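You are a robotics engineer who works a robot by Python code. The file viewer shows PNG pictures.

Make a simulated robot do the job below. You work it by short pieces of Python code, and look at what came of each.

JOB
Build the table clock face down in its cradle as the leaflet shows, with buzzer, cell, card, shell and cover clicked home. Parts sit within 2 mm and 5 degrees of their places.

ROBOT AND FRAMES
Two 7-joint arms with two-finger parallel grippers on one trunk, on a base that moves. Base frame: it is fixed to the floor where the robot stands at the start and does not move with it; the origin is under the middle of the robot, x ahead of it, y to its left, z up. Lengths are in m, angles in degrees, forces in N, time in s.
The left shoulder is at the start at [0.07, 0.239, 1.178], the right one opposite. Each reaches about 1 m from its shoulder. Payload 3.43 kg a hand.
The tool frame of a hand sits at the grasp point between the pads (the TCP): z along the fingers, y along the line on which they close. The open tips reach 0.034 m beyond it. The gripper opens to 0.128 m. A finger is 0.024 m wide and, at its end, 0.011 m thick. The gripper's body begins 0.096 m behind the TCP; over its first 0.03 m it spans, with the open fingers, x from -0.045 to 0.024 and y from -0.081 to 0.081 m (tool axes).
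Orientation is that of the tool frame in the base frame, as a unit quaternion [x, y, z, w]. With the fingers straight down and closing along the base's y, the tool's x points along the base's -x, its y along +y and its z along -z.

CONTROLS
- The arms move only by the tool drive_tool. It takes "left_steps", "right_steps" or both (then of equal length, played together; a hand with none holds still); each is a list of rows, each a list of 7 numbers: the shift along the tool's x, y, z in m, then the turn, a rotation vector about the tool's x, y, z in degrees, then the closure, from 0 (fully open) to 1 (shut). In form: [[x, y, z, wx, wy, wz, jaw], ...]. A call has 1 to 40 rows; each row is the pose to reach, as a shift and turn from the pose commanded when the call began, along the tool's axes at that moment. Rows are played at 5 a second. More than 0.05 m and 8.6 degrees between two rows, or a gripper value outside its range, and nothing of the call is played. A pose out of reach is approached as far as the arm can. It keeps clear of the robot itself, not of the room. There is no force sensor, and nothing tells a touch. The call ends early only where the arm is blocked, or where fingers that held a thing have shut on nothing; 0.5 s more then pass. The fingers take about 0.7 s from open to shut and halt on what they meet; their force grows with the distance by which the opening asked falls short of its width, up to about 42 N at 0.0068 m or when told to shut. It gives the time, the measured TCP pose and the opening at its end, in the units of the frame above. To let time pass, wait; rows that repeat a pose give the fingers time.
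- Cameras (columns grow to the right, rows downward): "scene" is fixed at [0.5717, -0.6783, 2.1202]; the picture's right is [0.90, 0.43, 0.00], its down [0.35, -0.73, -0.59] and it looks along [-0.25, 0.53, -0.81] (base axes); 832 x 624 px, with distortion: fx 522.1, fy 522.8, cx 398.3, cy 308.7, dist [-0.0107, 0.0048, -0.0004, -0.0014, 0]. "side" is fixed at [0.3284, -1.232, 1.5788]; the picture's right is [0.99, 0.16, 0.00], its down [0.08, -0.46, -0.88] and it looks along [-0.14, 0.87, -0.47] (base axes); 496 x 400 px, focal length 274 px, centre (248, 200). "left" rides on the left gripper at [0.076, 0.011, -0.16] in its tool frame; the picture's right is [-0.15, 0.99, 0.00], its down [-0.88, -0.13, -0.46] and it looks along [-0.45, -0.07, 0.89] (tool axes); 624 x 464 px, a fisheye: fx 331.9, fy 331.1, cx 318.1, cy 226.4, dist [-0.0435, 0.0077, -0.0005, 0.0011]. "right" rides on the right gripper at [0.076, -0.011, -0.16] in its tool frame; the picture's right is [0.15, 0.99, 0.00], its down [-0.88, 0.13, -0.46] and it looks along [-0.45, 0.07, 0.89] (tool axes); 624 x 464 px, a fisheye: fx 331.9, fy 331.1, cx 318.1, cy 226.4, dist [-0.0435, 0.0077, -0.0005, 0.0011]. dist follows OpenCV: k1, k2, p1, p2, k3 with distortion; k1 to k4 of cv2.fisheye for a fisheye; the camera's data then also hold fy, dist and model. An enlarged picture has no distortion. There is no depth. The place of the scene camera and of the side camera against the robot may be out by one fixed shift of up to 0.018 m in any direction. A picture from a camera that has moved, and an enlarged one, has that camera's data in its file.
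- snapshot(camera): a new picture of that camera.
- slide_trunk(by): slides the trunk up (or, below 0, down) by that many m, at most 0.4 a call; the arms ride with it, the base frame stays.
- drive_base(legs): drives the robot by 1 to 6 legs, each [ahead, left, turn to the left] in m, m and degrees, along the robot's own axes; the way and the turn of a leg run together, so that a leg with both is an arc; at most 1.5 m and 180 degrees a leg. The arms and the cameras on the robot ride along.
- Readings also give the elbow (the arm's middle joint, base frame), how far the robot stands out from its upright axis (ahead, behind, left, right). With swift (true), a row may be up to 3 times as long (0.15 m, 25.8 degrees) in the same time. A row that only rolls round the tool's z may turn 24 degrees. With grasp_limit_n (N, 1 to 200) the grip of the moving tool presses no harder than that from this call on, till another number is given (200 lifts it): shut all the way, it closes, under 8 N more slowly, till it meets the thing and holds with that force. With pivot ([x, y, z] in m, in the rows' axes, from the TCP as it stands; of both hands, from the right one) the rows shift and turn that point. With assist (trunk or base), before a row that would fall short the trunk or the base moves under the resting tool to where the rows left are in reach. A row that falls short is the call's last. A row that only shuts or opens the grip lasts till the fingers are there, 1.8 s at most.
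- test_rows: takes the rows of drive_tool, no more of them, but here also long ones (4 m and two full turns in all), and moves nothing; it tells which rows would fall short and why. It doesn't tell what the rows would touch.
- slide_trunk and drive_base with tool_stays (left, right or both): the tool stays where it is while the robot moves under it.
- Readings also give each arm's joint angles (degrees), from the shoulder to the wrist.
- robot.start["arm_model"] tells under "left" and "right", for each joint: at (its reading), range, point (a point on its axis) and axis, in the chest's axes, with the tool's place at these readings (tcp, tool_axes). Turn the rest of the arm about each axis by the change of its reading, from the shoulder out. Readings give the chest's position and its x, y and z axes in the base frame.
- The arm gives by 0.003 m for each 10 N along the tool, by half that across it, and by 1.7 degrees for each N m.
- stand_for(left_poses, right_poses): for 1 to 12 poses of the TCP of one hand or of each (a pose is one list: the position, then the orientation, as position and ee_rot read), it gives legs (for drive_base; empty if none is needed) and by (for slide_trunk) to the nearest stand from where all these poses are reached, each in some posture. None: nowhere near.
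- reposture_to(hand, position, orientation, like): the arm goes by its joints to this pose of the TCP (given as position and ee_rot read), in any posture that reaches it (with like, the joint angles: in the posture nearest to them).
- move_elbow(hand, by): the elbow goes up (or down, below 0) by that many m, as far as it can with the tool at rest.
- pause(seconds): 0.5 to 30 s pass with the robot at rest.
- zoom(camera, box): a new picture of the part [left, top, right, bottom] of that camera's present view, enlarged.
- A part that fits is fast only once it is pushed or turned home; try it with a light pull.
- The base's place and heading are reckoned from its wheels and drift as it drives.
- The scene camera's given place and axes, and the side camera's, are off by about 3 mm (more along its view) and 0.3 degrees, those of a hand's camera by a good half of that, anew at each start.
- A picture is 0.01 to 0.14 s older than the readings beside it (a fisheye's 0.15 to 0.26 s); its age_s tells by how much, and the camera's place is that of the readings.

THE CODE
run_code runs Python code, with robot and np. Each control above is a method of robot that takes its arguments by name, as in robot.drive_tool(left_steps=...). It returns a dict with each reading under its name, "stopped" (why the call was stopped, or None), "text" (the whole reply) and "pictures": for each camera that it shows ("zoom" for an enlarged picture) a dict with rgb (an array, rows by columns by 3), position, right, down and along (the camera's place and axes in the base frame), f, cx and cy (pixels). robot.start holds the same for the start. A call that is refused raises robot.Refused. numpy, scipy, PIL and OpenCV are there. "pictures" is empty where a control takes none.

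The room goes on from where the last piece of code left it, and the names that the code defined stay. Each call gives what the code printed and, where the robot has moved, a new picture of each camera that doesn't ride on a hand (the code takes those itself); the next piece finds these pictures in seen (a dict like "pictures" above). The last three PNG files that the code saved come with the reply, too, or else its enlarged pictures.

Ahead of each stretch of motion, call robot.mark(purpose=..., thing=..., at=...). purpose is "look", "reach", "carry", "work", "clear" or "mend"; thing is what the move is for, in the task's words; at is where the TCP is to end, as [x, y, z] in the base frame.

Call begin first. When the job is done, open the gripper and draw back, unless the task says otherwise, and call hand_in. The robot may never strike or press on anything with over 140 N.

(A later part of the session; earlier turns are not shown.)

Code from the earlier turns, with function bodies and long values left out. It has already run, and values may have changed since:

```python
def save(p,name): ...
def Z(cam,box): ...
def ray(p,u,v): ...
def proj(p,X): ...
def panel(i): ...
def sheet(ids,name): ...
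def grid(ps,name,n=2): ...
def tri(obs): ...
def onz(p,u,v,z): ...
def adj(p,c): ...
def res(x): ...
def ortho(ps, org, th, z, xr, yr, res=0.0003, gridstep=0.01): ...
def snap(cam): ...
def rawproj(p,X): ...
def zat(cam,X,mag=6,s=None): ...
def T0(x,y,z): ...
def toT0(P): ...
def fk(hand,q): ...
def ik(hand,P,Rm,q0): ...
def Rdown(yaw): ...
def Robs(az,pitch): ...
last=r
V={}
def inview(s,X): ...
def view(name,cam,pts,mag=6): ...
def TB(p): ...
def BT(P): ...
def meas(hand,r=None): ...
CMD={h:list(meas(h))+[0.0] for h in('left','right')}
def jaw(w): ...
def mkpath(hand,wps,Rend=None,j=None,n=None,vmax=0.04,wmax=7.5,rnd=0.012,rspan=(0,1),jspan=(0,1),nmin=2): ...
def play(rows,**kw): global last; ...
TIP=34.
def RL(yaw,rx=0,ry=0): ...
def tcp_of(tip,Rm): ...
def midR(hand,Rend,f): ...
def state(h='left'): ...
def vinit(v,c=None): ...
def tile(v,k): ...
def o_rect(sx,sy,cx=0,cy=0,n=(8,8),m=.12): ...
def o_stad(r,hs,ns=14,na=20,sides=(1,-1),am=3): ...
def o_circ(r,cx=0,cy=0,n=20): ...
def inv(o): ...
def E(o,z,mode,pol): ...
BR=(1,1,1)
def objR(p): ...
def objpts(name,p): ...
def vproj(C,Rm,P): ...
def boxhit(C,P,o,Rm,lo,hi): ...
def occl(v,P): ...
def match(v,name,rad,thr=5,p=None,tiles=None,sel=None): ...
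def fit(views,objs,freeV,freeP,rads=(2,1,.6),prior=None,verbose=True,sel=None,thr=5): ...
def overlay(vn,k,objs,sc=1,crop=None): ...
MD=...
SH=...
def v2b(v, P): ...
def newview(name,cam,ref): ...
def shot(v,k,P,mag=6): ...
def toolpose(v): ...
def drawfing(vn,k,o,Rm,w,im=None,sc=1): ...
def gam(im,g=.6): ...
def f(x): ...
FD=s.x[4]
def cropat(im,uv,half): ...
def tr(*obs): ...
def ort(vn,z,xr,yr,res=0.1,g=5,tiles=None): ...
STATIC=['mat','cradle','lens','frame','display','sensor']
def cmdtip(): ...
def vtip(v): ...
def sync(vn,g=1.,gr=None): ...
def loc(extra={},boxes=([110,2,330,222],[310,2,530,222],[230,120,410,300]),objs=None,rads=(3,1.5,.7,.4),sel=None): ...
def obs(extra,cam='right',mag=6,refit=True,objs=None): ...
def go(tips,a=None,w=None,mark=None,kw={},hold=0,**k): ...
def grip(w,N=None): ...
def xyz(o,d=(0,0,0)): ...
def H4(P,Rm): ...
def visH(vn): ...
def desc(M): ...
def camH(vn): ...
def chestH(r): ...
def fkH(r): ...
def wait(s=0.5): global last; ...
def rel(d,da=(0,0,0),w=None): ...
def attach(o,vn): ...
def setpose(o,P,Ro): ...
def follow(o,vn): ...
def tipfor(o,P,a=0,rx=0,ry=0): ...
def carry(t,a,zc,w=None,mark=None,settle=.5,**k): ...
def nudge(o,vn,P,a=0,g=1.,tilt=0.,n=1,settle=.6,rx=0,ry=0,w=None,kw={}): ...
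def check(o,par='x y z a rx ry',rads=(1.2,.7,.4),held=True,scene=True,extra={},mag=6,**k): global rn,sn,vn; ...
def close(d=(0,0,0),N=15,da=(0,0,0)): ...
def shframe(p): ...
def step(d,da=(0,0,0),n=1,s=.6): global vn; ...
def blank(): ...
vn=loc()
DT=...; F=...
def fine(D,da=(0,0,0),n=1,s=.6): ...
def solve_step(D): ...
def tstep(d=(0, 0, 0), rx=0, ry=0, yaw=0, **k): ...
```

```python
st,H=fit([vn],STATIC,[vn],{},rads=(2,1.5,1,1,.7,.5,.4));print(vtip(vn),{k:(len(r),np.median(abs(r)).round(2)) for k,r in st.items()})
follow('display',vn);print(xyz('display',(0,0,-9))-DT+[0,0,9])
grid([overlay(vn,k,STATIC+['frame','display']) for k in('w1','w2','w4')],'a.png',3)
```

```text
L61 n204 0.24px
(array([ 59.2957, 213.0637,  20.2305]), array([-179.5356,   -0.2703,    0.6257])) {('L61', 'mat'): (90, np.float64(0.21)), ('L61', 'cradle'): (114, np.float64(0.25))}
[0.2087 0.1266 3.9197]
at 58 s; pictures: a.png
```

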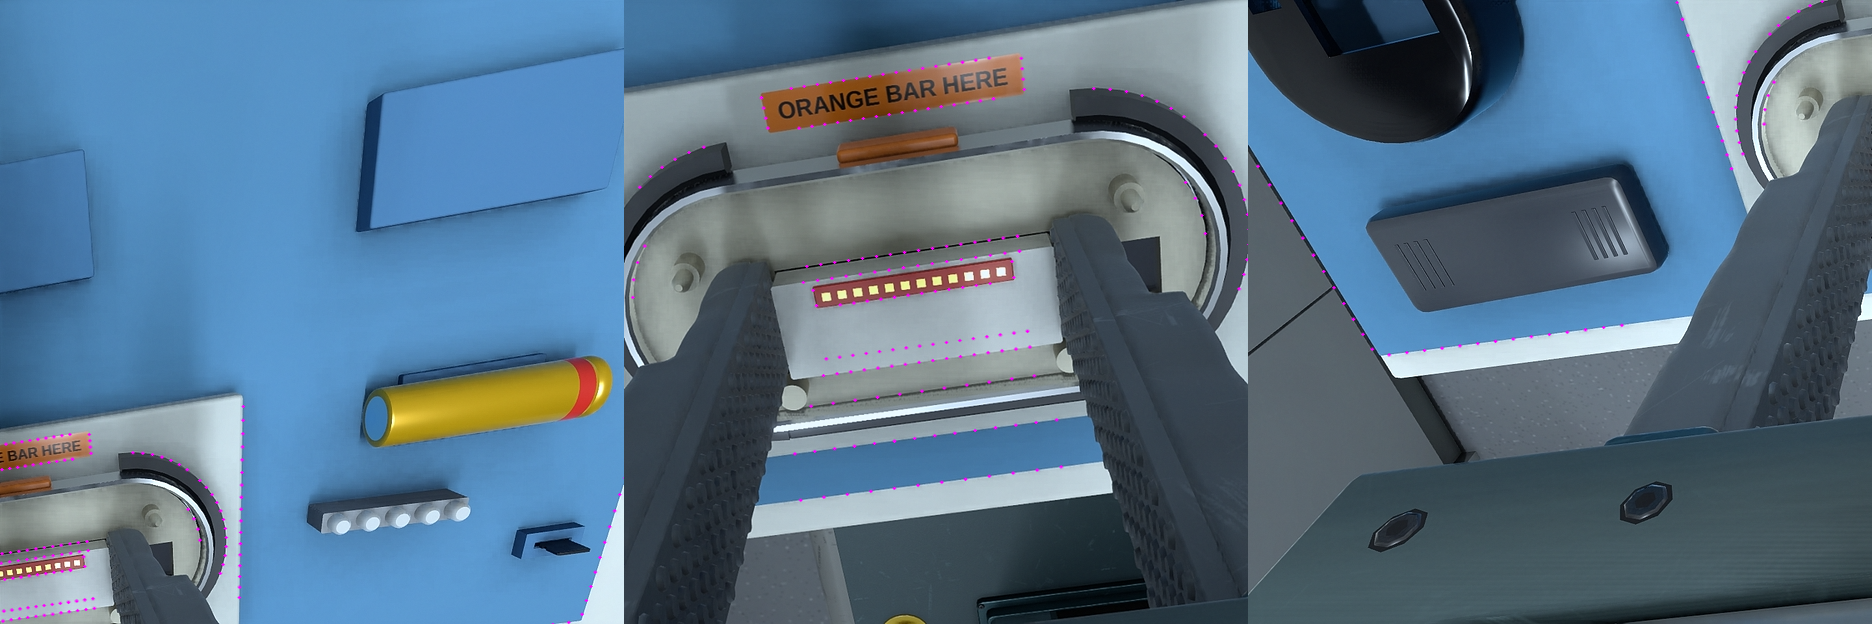

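```python
vn=loc();follow('display',vn);fit([vn],['frame','display'],[],{'frame':'x y a','display':'x y a'},rads=(.6,.4));attach('display',vn)
DT=xyz('frame',(F['wx'],0,5));print(xyz('display',(0,0,-9))-DT+[0,0,9]);blank()
```

```text
L62 n203 0.23px
L62 tip [ 59.3  213.06  20.25] ang [-179.55   -0.25    0.61] | minus cmd [-0.7   1.08  0.38] [ 0.21 -0.3   0.09] sd [0.04 0.05 0.07] read [ 60.  212.7  20.8] w 0.0565 t 57.6
L62 n81 0.10px
frame x=60.14(0.05) y=212.88(0.11) a=0.15(0.17)
display x=56.84(0.03) y=213.05(0.12) a=0.26(0.15)
in hand [ 0.   -2.51  4.13] [ 0.29 -0.11 89.8 ]
[0.1535 0.1612 3.9414]
at 58 s; pictures: a.png
```

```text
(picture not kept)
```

```python
fit([k for k in V if k[0]=='L' and int(k[1:])>=54 and k!='L61' and k!='L62']+['L62','L49','L47','S0','R3','L1','R1'],['cradle','mat'],['L62'],{'cradle':'psx psy pz pcx'},rads=(.6,.4),verbose=False);print(vtip('L62'))
play(dict(left=[rel([.1,.35,z]) for z in(-1.3,-2.6,-3.8)]));wait(.6)
vn=loc();follow('display',vn);sn=obs({'display':xyz('display')},'scene');rn=obs({'display':xyz('display')})
fit([vn,sn,rn],['frame','display'],[],{'frame':'x y a','display':'x y z a'},rads=(1,.6,.4));attach('display',vn)
DT=xyz('frame',(F['wx'],0,5));print(xyz('display',(0,0,-9))-DT+[0,0,9])
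grid([V[vn]['tiles']['w2'],V[sn]['tiles']['display']['rgb'][:,100:724]],'a.png')
```

```text
(array([ 59.2941, 213.0702,  20.2294]), array([-179.5369,   -0.2689,    0.623 ]))
L63 n183 0.06px
L63 tip [ 59.17 213.15  16.83] ang [-179.66   -0.09    0.49] | minus cmd [-0.93  0.83  0.75] [ 0.1  -0.13 -0.04] sd [0.04 0.04 0.08] read [ 59.5 212.4  18.6] w 0.0565 t 59.0
R65 drift at cradle [-0.16  0.56 -0.08]
L63 n78 0.12px | S64 n54 0.10px | R65 n24 0.10px
frame x=60.06(0.04) y=212.98(0.12) a=0.02(0.11)
display x=56.70(0.07) y=213.15(0.11) z=20.98(0.16) a=0.15(0.15)
in hand [-0.   -2.51  4.13] [ 0.29 -0.11 89.81]
[0.1116 0.1695 0.5085]
at 59 s; pictures: scene, side, a.png
```

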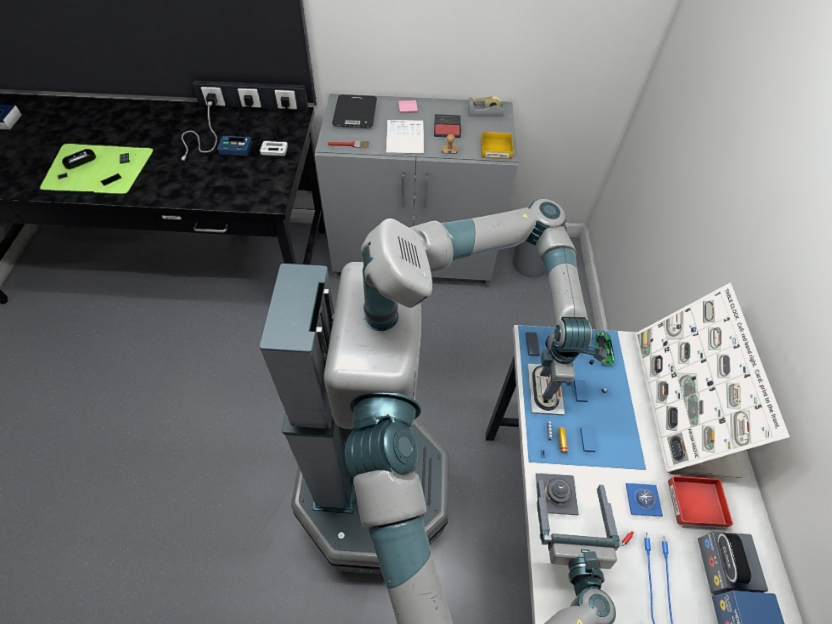

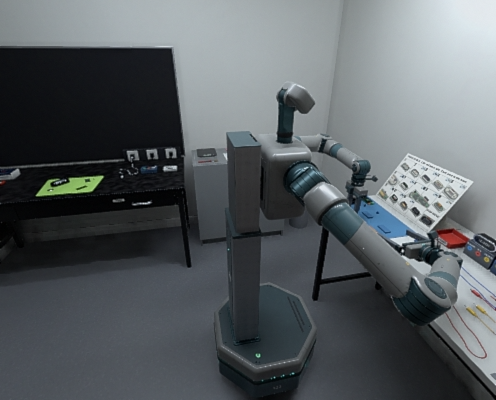

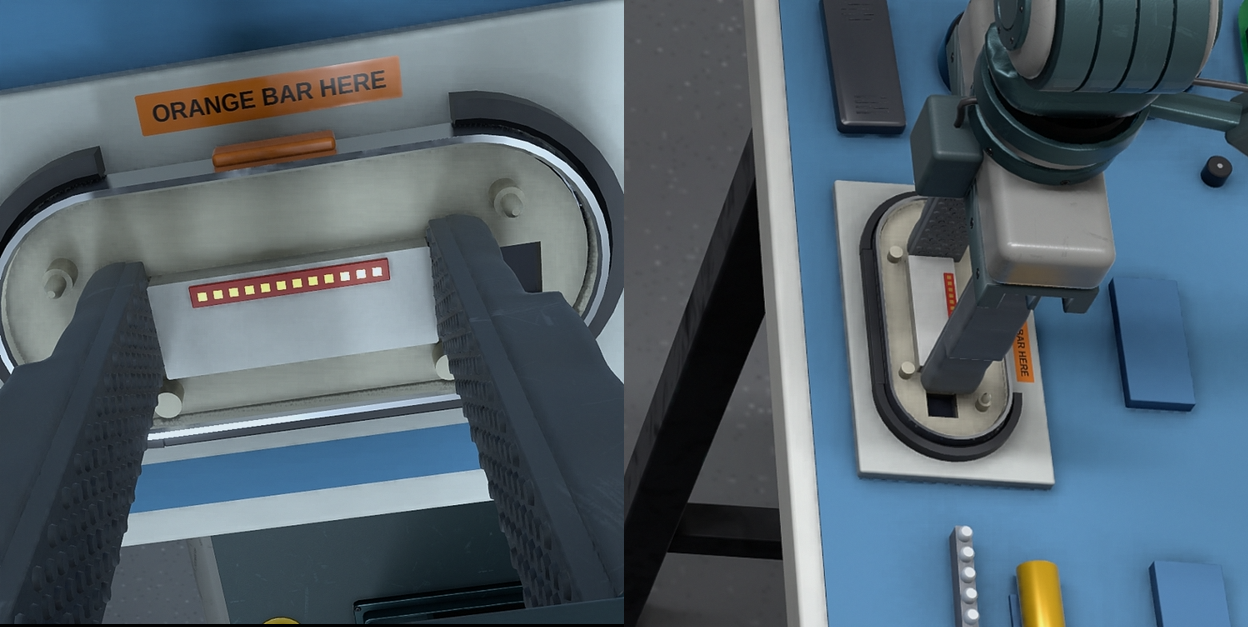

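```python
fit(['S0','L2','L3','L9','L12','L50','L24','L27'],['sensor'],[],{'sensor':'x y z a s g'},rads=(.6,.4))
robot.mark(purpose='clear',thing='display',at=TB([60,213,85]).tolist())
grip(60.5)
g=xyz('sensor',(1.5,0,-3.0));print(g)
carry(g,[-180+MD['sensor']['a'],0,0],55,w=24,mark=('reach','sensor'),rnd=.008,rspan=(.15,.85),jspan=(.3,.75))
MD['display']['z']=20.5
check('display',held=False,rads=(1,.5));fit([vn,rn,sn],['frame'],[],{'frame':'x y z a'},rads=(.6,.4))
grid([V[vn]['tiles']['w2'],V[rn]['tiles']['display']],'a.png')
```

```text
S0 n32 0.10px | L2 n26 0.22px | L3 n26 0.03px | L9 n26 0.06px | L12 n20 0.07px | L50 n32 0.04px | L24 n26 0.08px | L27 n26 0.11px
sensor x=227.20(0.03) y=218.74(0.03) z=10.07(0.09) a=36.96(0.46) s=13.17(0.08) g=7.14(0.04)
width 0.0601
[228.4008 219.6454   7.0658]
L66 n161 0.25px
L66 tip [229.03 219.5    6.42] ang [-142.92    0.28    0.18] | minus cmd [ 0.63 -0.14 -0.65] [0.11 0.28 0.18] sd [0.08 0.05 0.2 ] read [229.4 219.1   7.4] w 0.0244 t 63.1
R67 drift at cradle [ 0.04  0.02 -0.03]
R67 n50 0.10px | S68 n62 0.11px
display x=56.80(0.04) y=213.14(0.16) z=20.43(0.10) a=0.20(0.19) rx=0.21(0.14) ry=0.03(0.65)
R67 n47 0.26px | S68 n95 0.16px
frame x=60.14(0.05) y=213.11(0.13) z=15.35(0.09) a=0.09(0.11)
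at 63 s; pictures: scene, side, a.png
```

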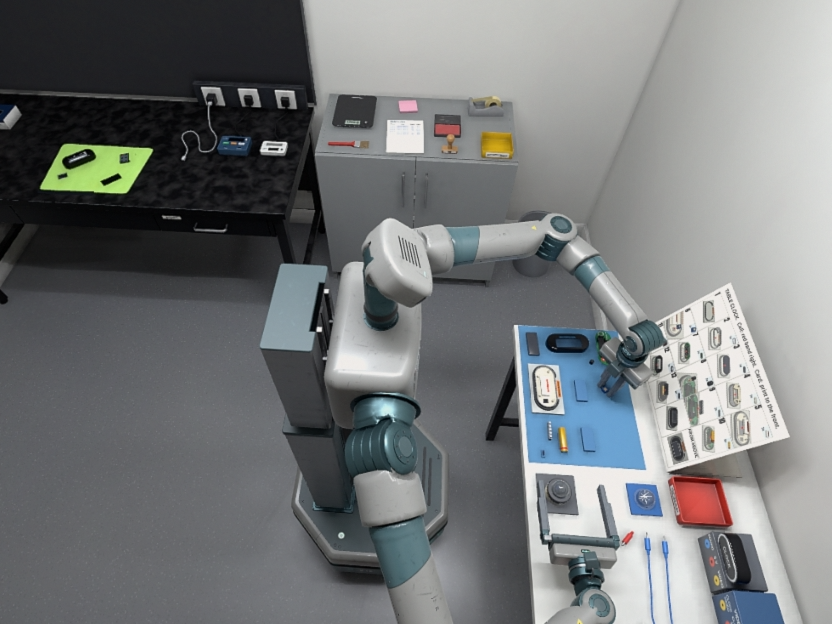

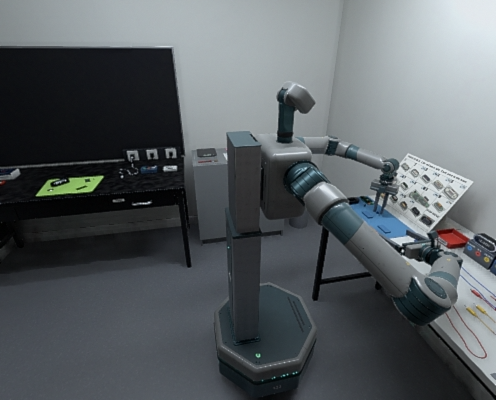

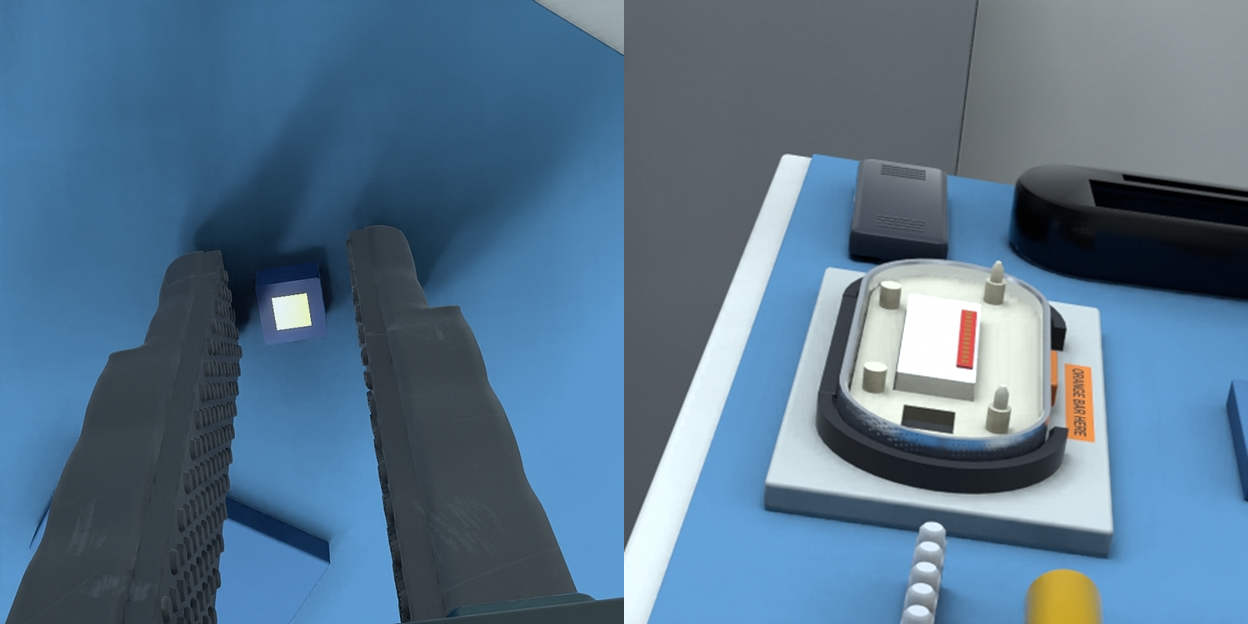

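```python
MD['frame']['z']=15.47;MD['frame']['y']=213.0;MD['display'].update(rx=0,ry=0)
STATIC.remove('sensor')
close([-.6,0,1.0],10)
vn=loc({'sensor':(xyz('sensor'),6)});rn=obs({'sensor':xyz('sensor')})
fit([vn],['sensor'],[],{'sensor':'x y a'},rads=(1,.5));attach('sensor',vn)
o,Rm=toolpose(V[vn])
grid([overlay(vn,'sensor',['sensor']),drawfing(rn,'sensor',o,Rm,last['left_gripper_width']*1000+2*FD)],'a.png')
```

```text
width 0.0123
L69 n137 0.36px
L69 tip [227.97 219.37   5.78] ang [-142.85    0.62    0.38] | minus cmd [ 0.17 -0.27 -2.28] [0.19 0.62 0.38] sd [0.13 0.13 0.62] read [225.8 219.4   7.1] w 0.0123 t 64.4
R70 drift at cradle [ 0.08 -0.08 -0.04]
L69 n10 0.08px
sensor x=227.99(0.06) y=219.15(0.05) a=37.05(1.60)
in hand [ 0.14 -0.11  4.28] [-0.62 -0.51 89.89]
at 64 s; pictures: scene, side, a.png
```

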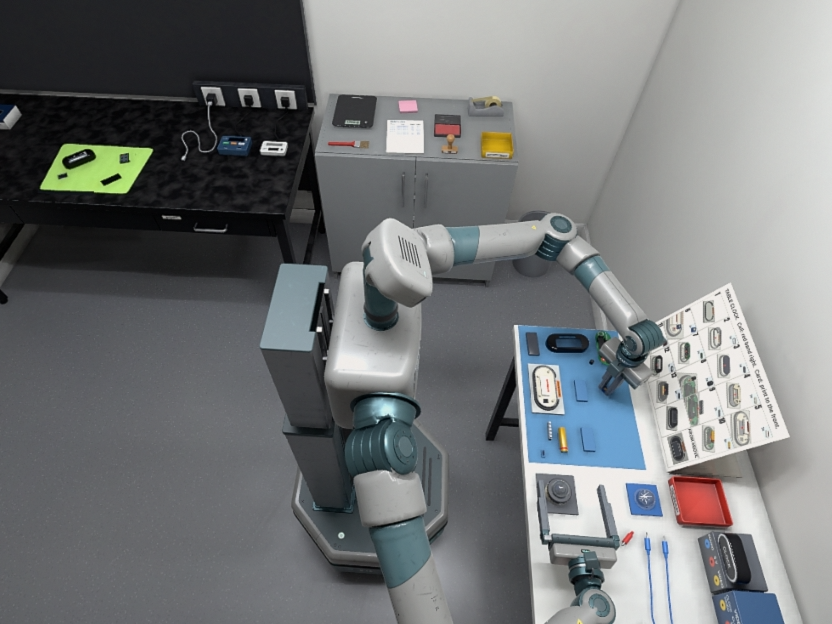

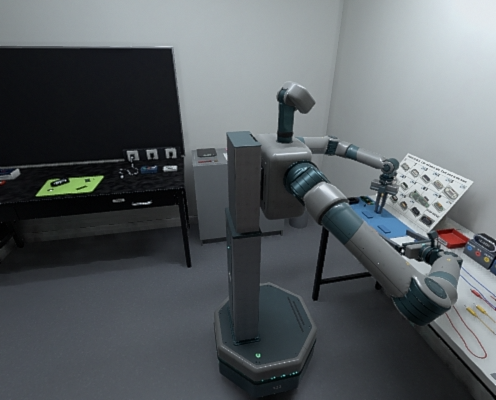

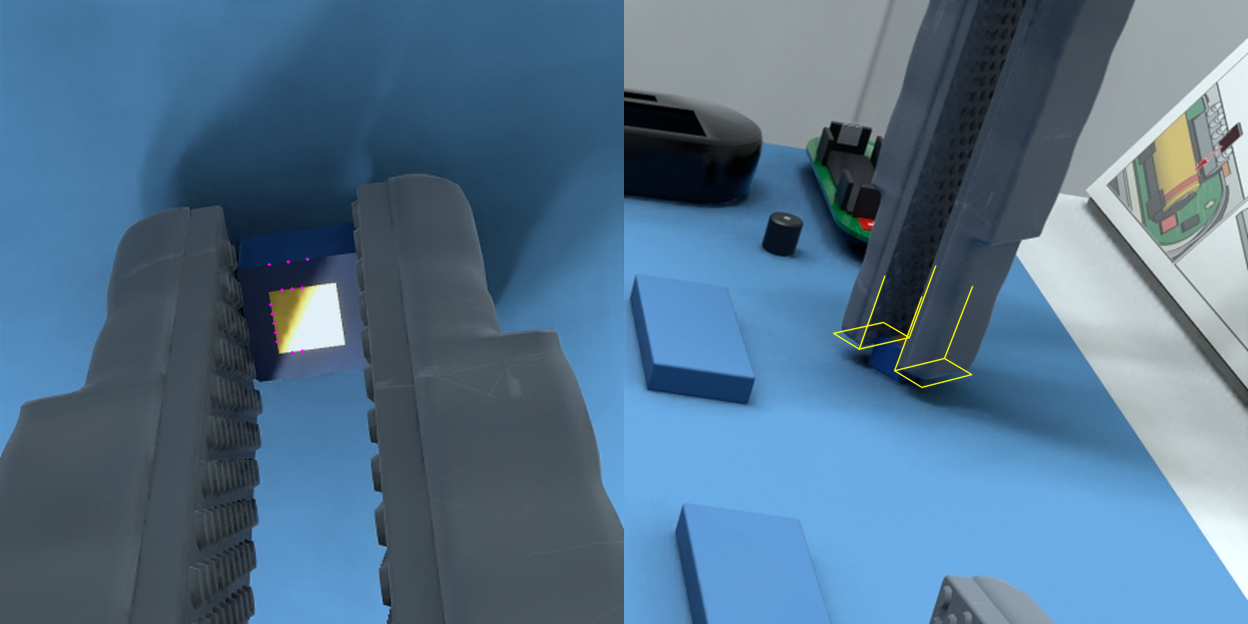

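```python
src=open('vis.py').read().replace("g=2.5","g=0.6")
src=src.replace("            if not nP:break","""            for i,vn in enumerate(freeV):
                v=V[vn]
                if v['cam']=='left' and 'cmd' in v and TILTW:
                    e=Rot.from_matrix(v['R']@(RW.T@v['cmd'][1]@HE['R']).T).as_rotvec()*300
                    for k in(0,1): H[6*i+3+k,6*i+3+k]+=TILTW;b[6*i+3+k]+=TILTW*e[k]
            if not nP:break""")
TILTW=1.5
open('vis.py','w').write(src);exec(src)
for a in('L66','L69','L62'):
    st,H=fit([a],STATIC,[a],{},rads=(2,1,.5));print(vtip(a),{k:(len(r),np.median(abs(r)).round(2)) for k,r in st.items()})
m=match(V['L69'],'cradle',.6);st,H=fit(['L69'],['cradle'],[],{},rads=(.6,));print(dict(zip(m[:,0].astype(int).tolist(),st['L69','cradle'].round(1).tolist())))
print(MD['cradle'])
grid([overlay('L69',k,STATIC) for k in('w0','w3','w4')],'a.png',3)
```

```text
L66 n130 0.26px
(array([229.7465, 219.2934,   6.8679]), array([-142.6633,    0.1784,   -0.0053])) {('L66', 'mat'): (1, np.float64(0.24)), ('L66', 'board'): (129, np.float64(0.26))}
L69 n136 0.40px
(array([228.1661, 219.1432,   7.127 ]), array([-142.8258,    0.1657,    0.0763])) {('L69', 'cradle'): (5, np.float64(0.88)), ('L69', 'board'): (131, np.float64(0.36))}
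L62 n198 0.06px
(array([ 59.3707, 213.0162,  20.5929]), array([-179.6438,   -0.0934,    0.5016])) {('L62', 'mat'): (78, np.float64(0.06)), ('L62', 'cradle'): (120, np.float64(0.07))}
L69 n5 0.93px
{205: 1.0, 206: 0.9, 207: 0.9, 208: 0.9, 209: 0.9}
{'x': np.float64(59.9929001894274), 'y': np.float64(212.13525043912728), 'z': np.float64(8.025081027564681), 'a': np.float64(-0.030808920680048698), 'hs': np.float64(35.05532794775303), 'ri': np.float64(28.525798996446163), 'ro': np.float64(33.446585945932185), 'h': np.float64(6.8915457772178055), 'lx': np.float64(38.02072779662575), 'ly': np.float64(-0.009005695945501008), 'lsx': np.float64(7.949295781954715), 'lsy': np.float64(51.979244126593294), 'psx': np.float64(87.63601253930078), 'psy': np.float64(151.5766648023847), 'pz': np.float64(-0.7041439044889858), 'pcx': np.float64(1.9632902550865081)}
at 64 s; pictures: a.png
```

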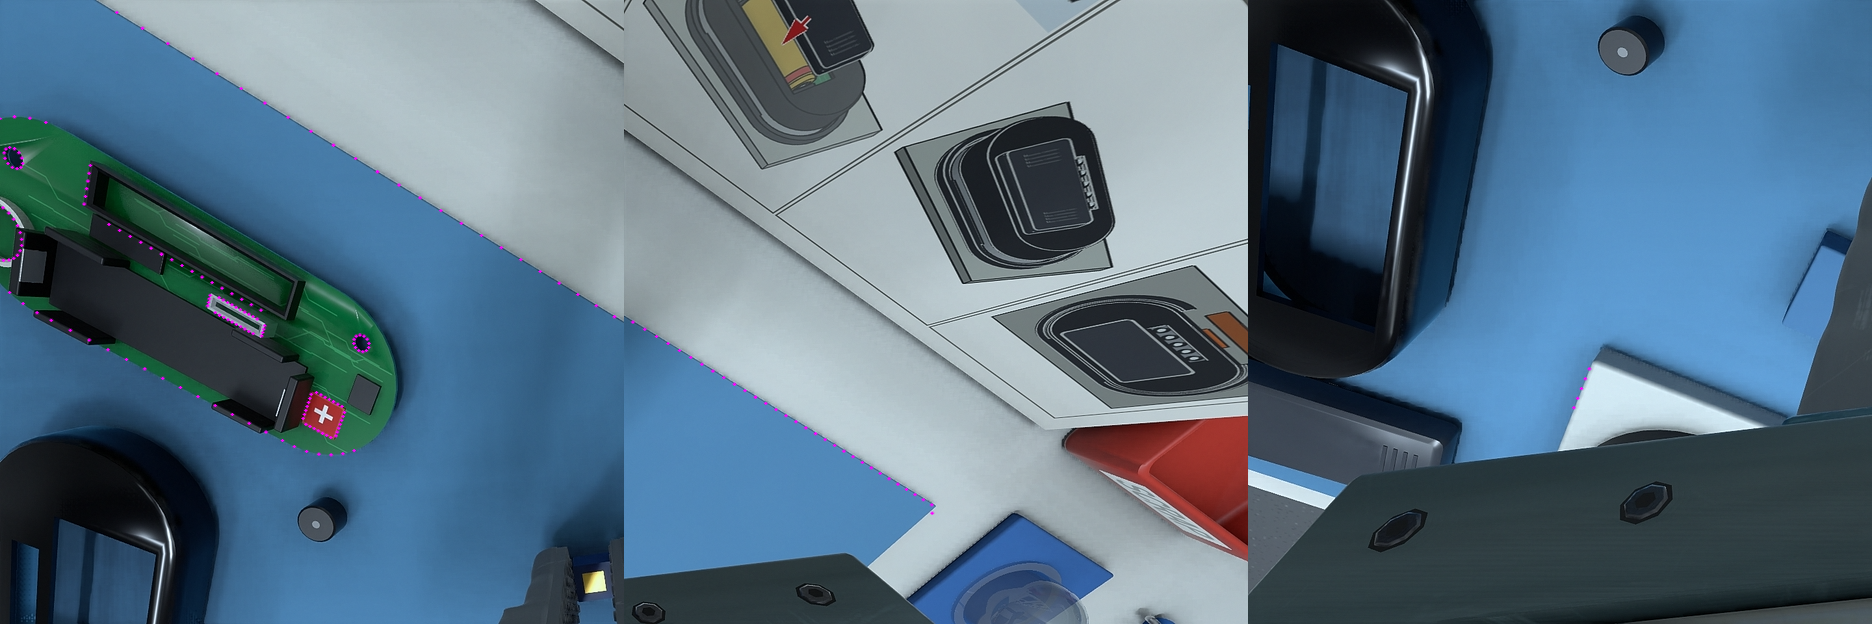

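```python
src=open('vis.py').read().replace("ok=((mode=='a')|((mode=='w')&(fc<-.03))","ok=((mode=='a')|((mode=='w')&(fc<(.06 if name=='mat' else -.03)))")
open('vis.py','w').write(src);exec(src)
fit([vn],STATIC,[vn],{},rads=(2,1,.5));print(vtip(vn))
fit([vn],['sensor'],[],{'sensor':'x y a'},rads=(1.5,1,.5));attach('sensor',vn)
ST=xyz('frame',(F['hx'],F['hy'],6));t,a=tipfor('sensor',ST+[0,0,4+2.2],F['a']);a[0]=-180+F['a'];print(t,a)
carry(t,a,55,mark=('carry','sensor',t-[0,0,3.5]),rnd=.008)
vn=loc({'sensor':(ST,6)});follow('sensor',vn);sn=obs({'sensor':xyz('sensor')},'scene',mag=9)
fit([vn,sn],['sensor'],[],{'sensor':'x y z a'},rads=(1,.5),prior={('sensor','z'):(MD['sensor']['z'],.5)});attach('sensor',vn)
print(xyz('sensor',(0,0,-10))-ST+[0,0,10])
grid([overlay(vn,'sensor',['sensor','frame']),overlay(sn,'sensor',['sensor'],2)[300:924,500:1124]],'a.png')
```

```text
L69 n201 0.23px
(array([227.8417, 219.2137,   6.8898]), array([-142.9495,    0.2152,    0.049 ]))
L69 n16 0.04px
sensor x=227.44(0.04) y=218.83(0.04) a=36.93(0.98)
in hand [ 0.05 -0.55  3.18] [-0.23 -0.09 89.88]
[ 56.7849 169.0035  24.494 ] [-179.9051    0.2016   -0.0898]
L71 n217 0.12px
L71 tip [ 56.96 169.13  24.26] ang [-179.8     0.14    0.02] | minus cmd [ 0.17  0.13 -0.23] [ 0.1  -0.06  0.11] sd [0.04 0.04 0.05] read [ 56.7 168.1  24.6] w 0.0123 t 67.5
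L71 n22 0.02px
sensor x=56.46(0.19) y=169.14(0.04) z=27.44(0.46) a=-0.25(0.86)
in hand [-0.02 -0.5   3.18] [-0.23 -0.09 89.55]
[0.2137 0.1938 5.9692]
at 68 s; pictures: scene, side, a.png
```

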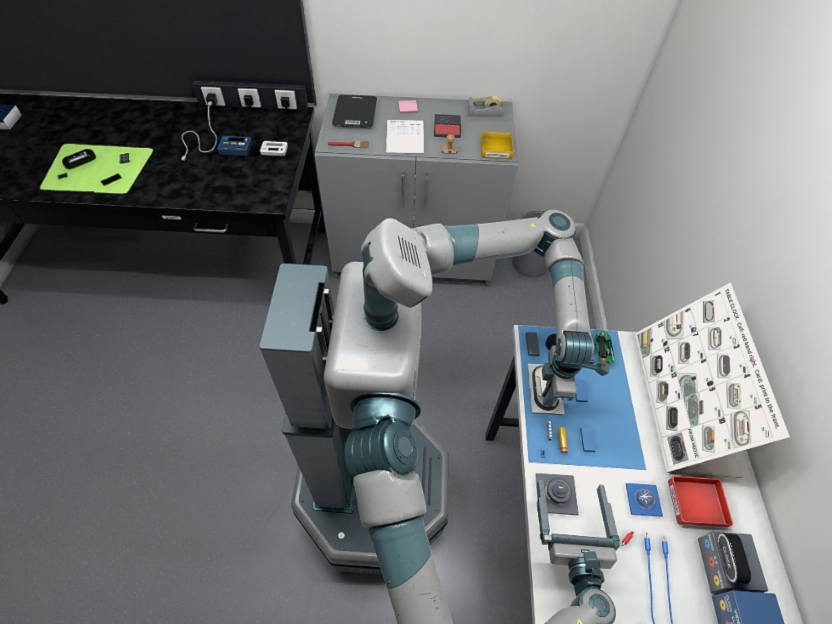

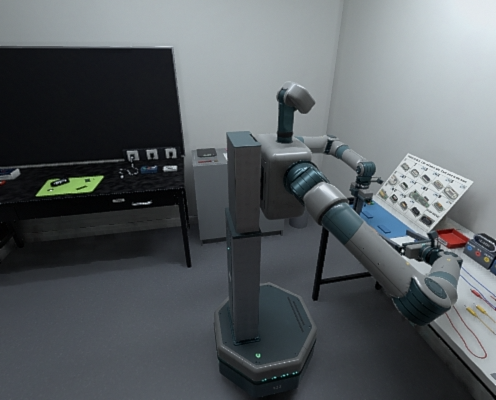

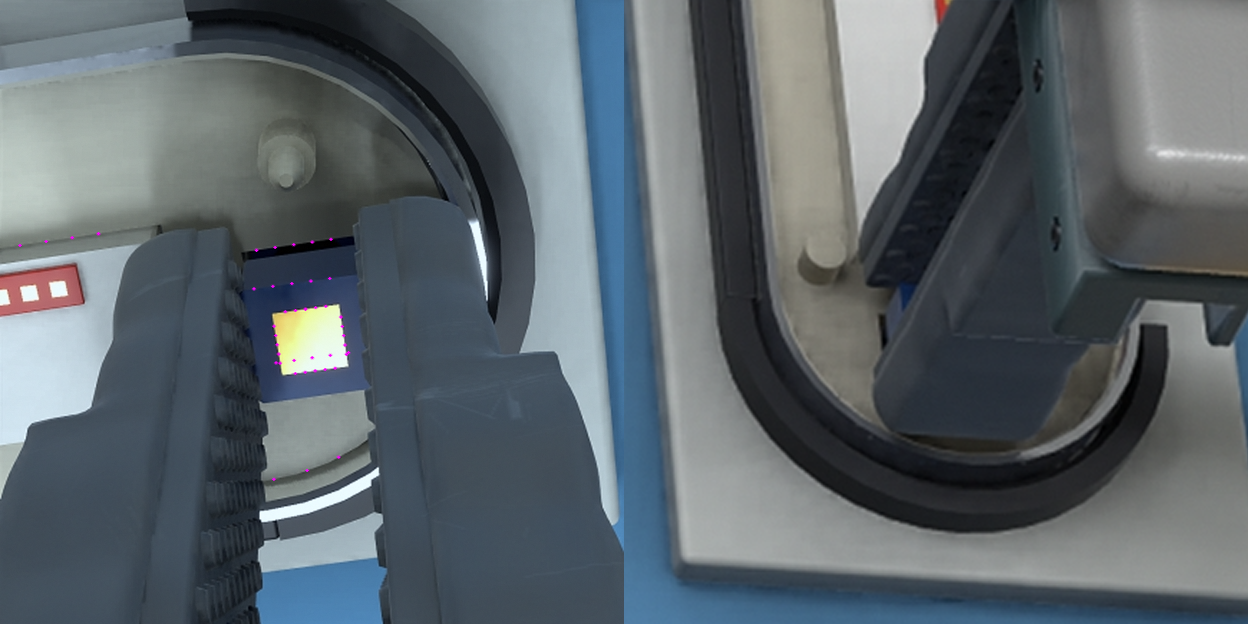

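```python
tstep([0,0,-3.3],rx=-.35,n=2)
shot(V[vn],'sensor',ST,6);follow('sensor',vn);print(xyz('sensor'))
fit([vn],['sensor'],[],{'sensor':'x y a'},rads=(1,.5));print(xyz('sensor',(0,0,-10))-ST+[0,0,10])
grid([overlay(vn,'sensor',['sensor','frame'])],'a.png',1)
```

```text
L73 n218 0.11px
L73 tip [ 56.81 168.31  21.7 ] ang [-179.81   -0.27   -0.41] | minus cmd [ 0.03 -0.49  0.51] [ 0.09 -0.12 -0.32] sd [0.04 0.05 0.05] read [ 56.  167.9  22.2] w 0.0123 t 68.9
asked [ 0.     -0.2077 -3.3   ] got [-0.15 -0.82 -2.56] [-0.01 -0.41 -0.43]
tcp err [-0.16 -0.42  0.51]
[ 56.2948 168.3398  24.8787]
L73 n19 0.06px
sensor x=56.30(0.03) y=168.34(0.04) a=-0.26(0.93)
[ 0.1264 -0.675   3.4092]
at 69 s; pictures: scene, side, a.png
```

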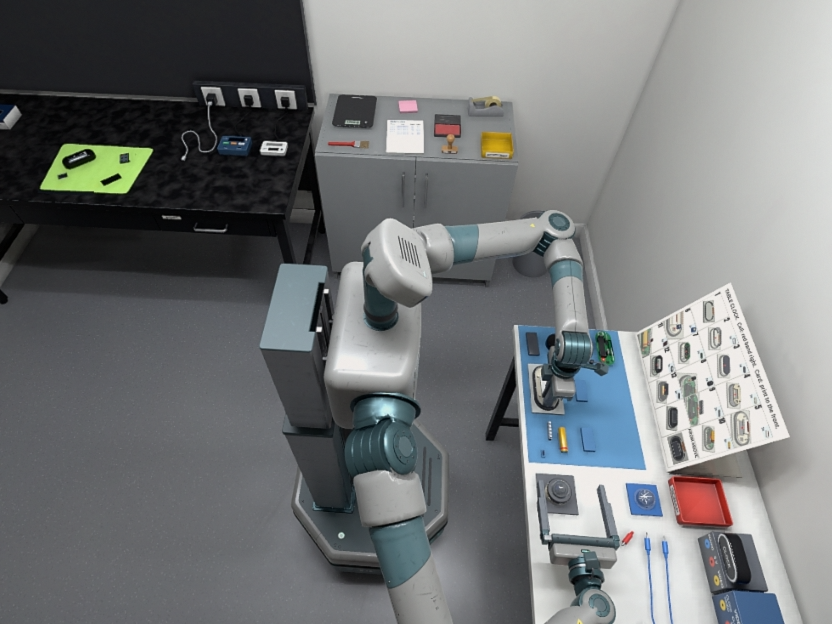

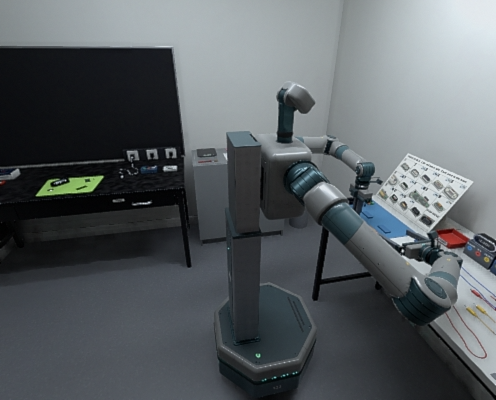

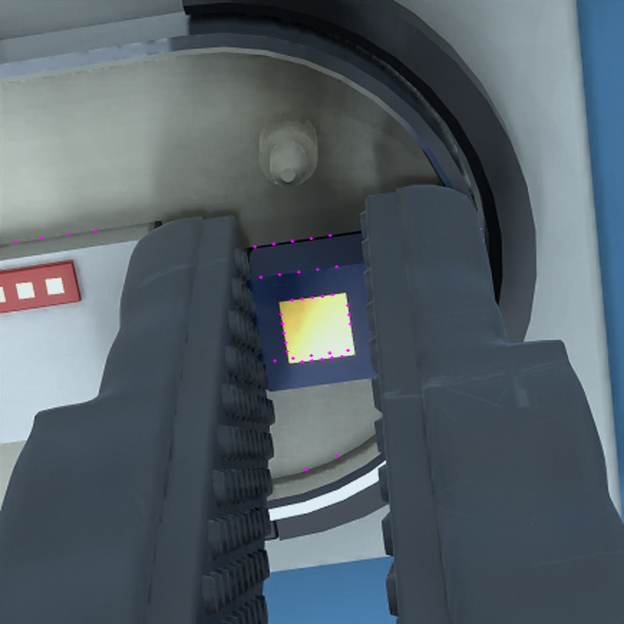

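```python
robot.mark(purpose='clear',thing='sensor',at=TB([57,169,85]).tolist())
grip(20)
g=xyz('board',(0,0,-2.4));print(g)
carry(g,[-90+MD['board']['a'],0,0],60,w=57,mark=('reach','board'),rnd=.008,rspan=(.12,.85),jspan=(.2,.7),vmax=.04)
MD['sensor'].update(z=21.5,rx=0,ry=0)
check('sensor',held=False,rads=(1,.5),par='x y z a');fit([rn,sn],['frame','display','ring'],[],{'frame':'x y a','display':'x y a','ring':'x y a'},rads=(.8,.4))
grid([V[vn]['tiles']['w2'],overlay(rn,'sensor',['sensor'])],'a.png')
```

```text
width 0.0203
[247.4372 355.1068   8.4248]
L74 n199 0.24px
L74 tip [247.39 354.56   8.94] ang [-91.19  -0.18   0.11] | minus cmd [-0.05 -0.55  0.52] [ 0.11 -0.18  0.11] sd [0.03 0.04 0.11] read [246.9 355.1  10.6] w 0.0566 t 74.1
R75 drift at cradle [-0.19  0.02  0.05]
R75 n26 0.14px | S76 n32 0.13px
sensor x=56.21(0.07) y=168.42(0.17) z=21.41(0.11) a=-0.21(1.61)
R75 n168 0.20px | S76 n204 0.13px
frame x=60.07(0.05) y=212.64(0.09) a=0.14(0.11)
display x=56.79(0.04) y=213.10(0.10) a=0.21(0.19)
ring x=59.80(0.04) y=212.48(0.09) a=0.07(0.09)
at 74 s; pictures: scene, side, a.png
```

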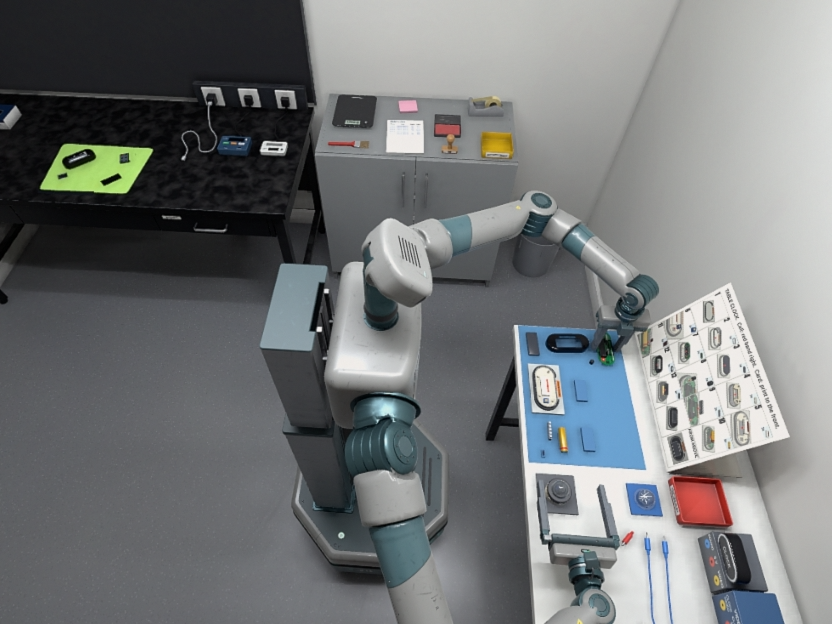

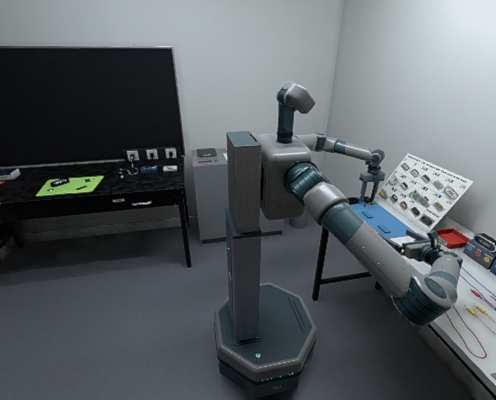

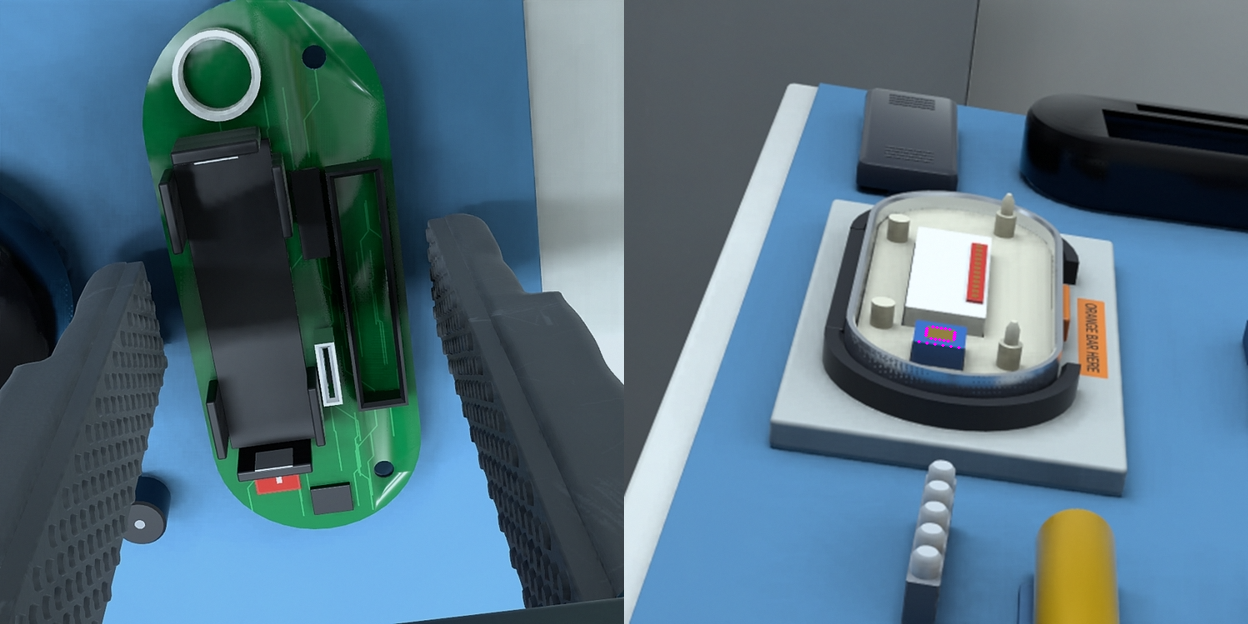

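```python
for k,d in dict(b1=(0,36,3),b2=(0,0,3),b3=(0,-33,3)).items(): shot(V[vn],k,xyz('board',d),6.5)
shot(V[vn],'slot',xyz('board',(5,-15,7)),12)
MD['board'].update(kx=15.2,ksx=11.8,kix=8.3,kiy=48.5,ky=0,six=1.6,siy=12,cx=-8.4,cw=19,ct=1.6,cz=11,cy=23.3,cl=14,ey=33.3,et=2,ez=14,ew=16)
def shboard(p):
    r=[E(o_stad(p['r'],p['hs'],sides=(-1,)),0,'w',(-.5,0,-1)),E(o_circ(p['br'],p['bx'],p['by'],28),p['bz'],'w',(1,0,1)),E(inv(o_circ(p['bri'],p['bx'],p['by'],28)),p['bz'],'w',(1,0,1)),
   E(o_rect(p['ssx'],p['ssy'],p['sx'],p['sy'],(4,10),.15),p['sz'],'a',BR),E(inv(o_rect(p['six'],p['siy'],p['sx'],p['sy'],(2,10),.3)),p['sz'],'w',BR),E(o_rect(p['ps'],p['ps'],p['px'],p['py'],(7,7)),0,'a',(1,-.5,0)),
   E(o_rect(p['ksx'],p['ksy'],p['kx'],p['ky'],(6,16)),p['kz'],'w',(0,-1,0)),E(inv(o_rect(p['kix'],p['kiy'],p['kx'],p['ky'],(6,16))),p['kz'],'w',(0,-1,0)),
   E(inv(o_circ(p['hr'],p['h1x'],p['h1y'],12)),0,'a',(-.3,1,-.7)),E(inv(o_circ(p['hr'],p['h2x'],p['h2y'],12)),0,'a',(-.3,1,-.7))]
    return r
SH['board']=shboard
bv=['S0','L0','L1','L2','R2','R25','L50','L53','L66','L69',vn]
fit(bv,['mat','cradle','board'],['L50','L53','L66','L69',vn],{'board':[k for k in MD['board'] if k not in 'cx cw ct cz cy cl ey et ez ew'.split()]},rads=(.8,.5,.4,.3))
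print(vtip(vn))
B=MD['board']
def ortl(vn,o,z,xr,yr,res=0.1,g=5,tiles=None):
    v=V[vn];ps=[]
    for k in tiles or v['tiles']:
        q=tile(v,k);q['position']=q['position']/1000;ps.append(q)
    return ortho(ps,xyz(o)[:2]/1000,np.radians(MD[o]['a']),(MD[o]['z']+z)/1000,np.array(xr)/1000,np.array(yr)/1000,res/1000,g/1000)
grid([gam(ortl(a,'board',11,(-24,24),(-42,42),.08,5),.6) for a in(vn,'L2')],'a.png',1)
grid([overlay(vn,'slot',['board'])],'b.png',1)
```

```text
S0 n567 0.13px | L0 n354 0.17px | L1 n549 0.13px | L2 n398 0.19px | R2 n457 0.16px | R25 n342 0.11px | L50 n230 0.15px | L53 n229 0.14px | L66 n223 0.12px | L69 n224 0.12px | L74 n208 0.18px
board x=247.42(0.03) y=355.08(0.03) z=10.87(0.06) a=-1.32(0.03) hs=34.99(0.05) r=22.95(0.03) bx=-6.98(0.04) by=45.97(0.04) br=8.16(0.04) bri=6.36(0.04) bz=2.85(0.13) sx=5.22(0.03) sy=-15.02(0.04) ssx=4.01(0.03) ssy=14.31(0.05) sz=7.32(0.06) px=-9.97(0.04) py=-41.01(0.04) ps=10.05(0.04) kx=14.87(0.04) ky=-0.04(0.04) ksx=12.30(0.09) ksy=51.94(0.09) kz=4.59(0.08) h1x=10.98(0.05) h1y=45.97(0.05) h2x=14.01(0.04) h2y=-43.98(0.04) hr=2.18(0.02) kix=9.24(0.07) kiy=49.06(0.09) six=1.66(0.09) siy=12.24(0.14)
(array([247.3921, 354.5415,   9.0723]), array([-91.1972,  -0.2174,   0.0742]))
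at 74 s; pictures: a.png, b.png
```

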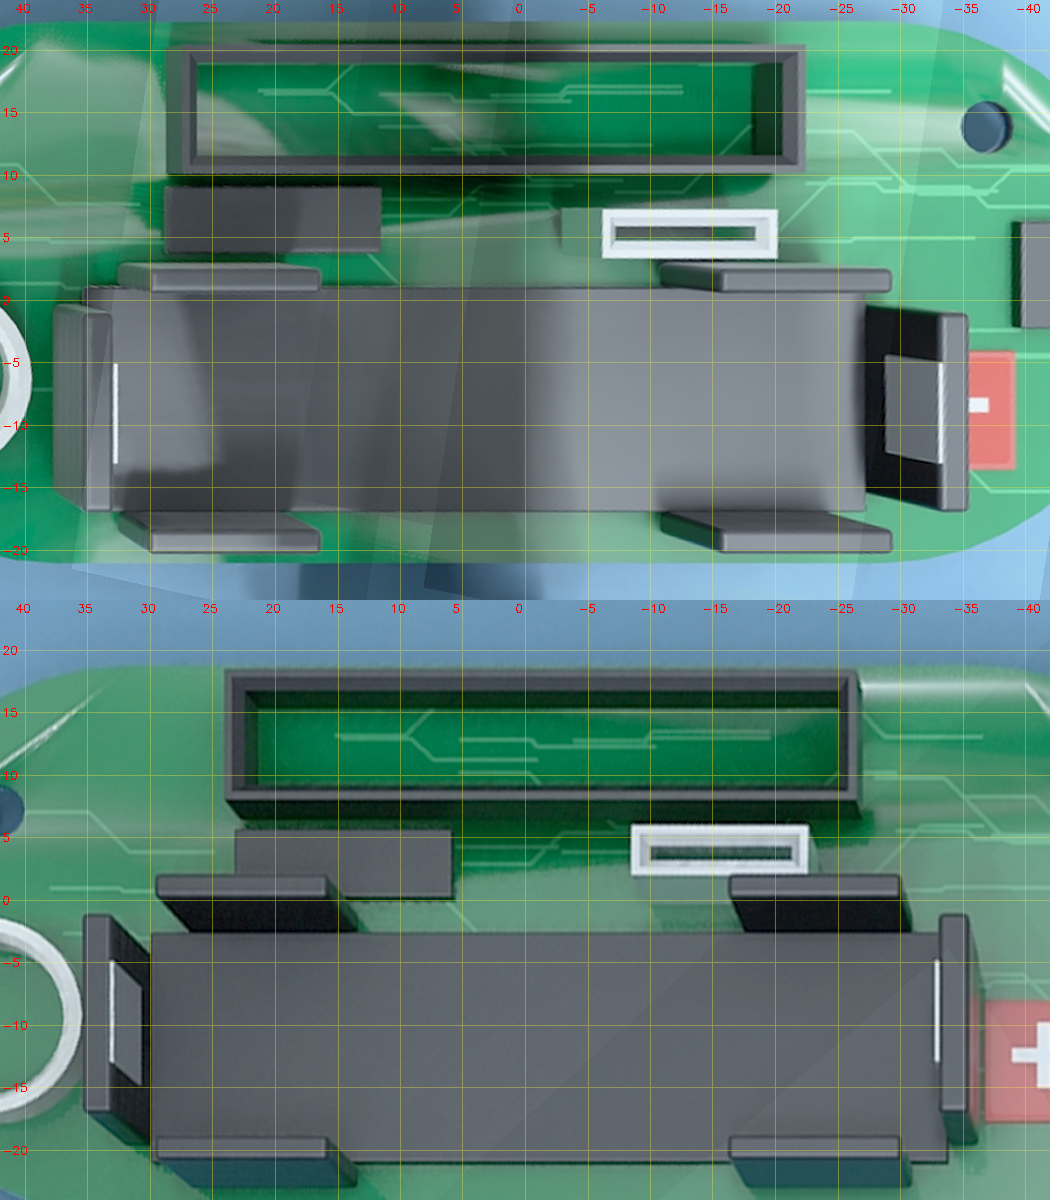

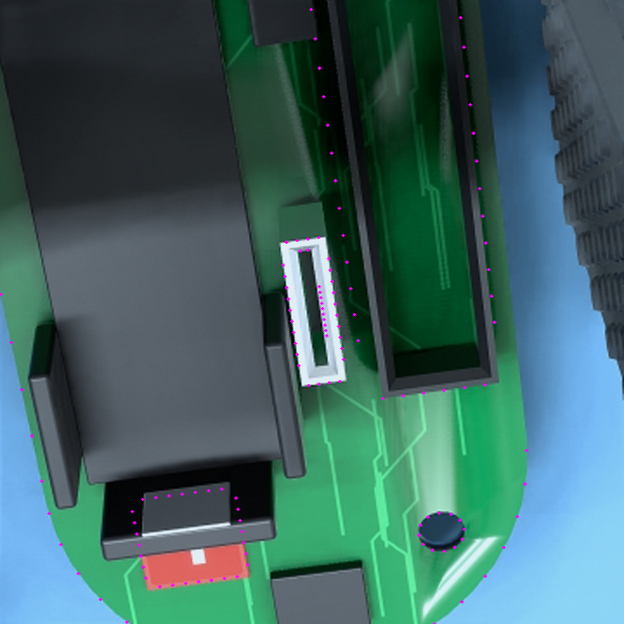

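```python
MD['board'].update(kx=15.55,cx=-9.0);SH['board']=lambda p:[c for i,c in enumerate(shboard(p)) if i not in(4,6,7)]
STATIC.remove('board')
close([0,.3,-1.0],14)
vn=loc();MD['board']['x']=vtip(vn)[0][0];rn=obs({'board':xyz('board')});fit([vn,rn],['board'],[],{'board':'x y z a'},rads=(1,.5));attach('board',vn)
if 0.043<last['left_gripper_width']<0.048:
    BT_=xyz('frame',(0,0,6.2+1.8));t,a=tipfor('board',BT_+[0,0,6+2],F['a']);print(t,a)
    carry(t,a,58,mark=('carry','board',t-[0,0,8]),rnd=.008)
    check('board',rads=(1.5,1,.5,.4))
    print(xyz('board')-BT_)
    grid([overlay(vn,'w2',['board']),overlay(rn,'board',['board'])],'a.png')
```

```text
width 0.0454
L77 n57 0.03px
L77 tip [247.18 355.04   8.39] ang [-91.21  -0.01  -0.  ] | minus cmd [-0.26 -0.37  0.97] [ 0.09 -0.01 -0.  ] sd [0.18 0.07 0.6 ] read [246.  354.2   9.3] w 0.0454 t 75.3
R78 drift at cradle [ 0.24 -0.19 -0.09]
L77 n127 0.33px | R78 n67 0.33px
board x=247.26(0.03) y=355.72(0.04) z=11.10(0.06) a=-1.31(0.04)
in hand [0.06 0.68 2.7 ] [ 0.01  0.   -0.1 ]
[ 60.0089 211.9597  28.7655] [-89.7646  -0.0076  -0.0011]
L79 n154 0.06px
L79 tip [ 60.15 211.03  31.32] ang [-89.71  -0.1   -0.24] | minus cmd [ 0.14 -0.93  2.56] [ 0.06 -0.09 -0.24] sd [0.04 0.09 0.1 ] read [ 59.4 210.4  32.6] w 0.0454 t 78.7
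R80 drift at cradle [-0.18  0.13  0.1 ]
L79 n119 0.22px | R80 n73 0.38px | S81 n74 0.26px
board x=60.14(0.02) y=211.68(0.03) z=34.01(0.07) a=0.16(0.04) rx=-0.02(0.10) ry=1.02(0.22)
in hand [0.01 0.65 2.69] [ 0.09  1.26 -0.13]
[ 0.0721 -0.9622 10.5408]
at 79 s; pictures: scene, side, a.png
```

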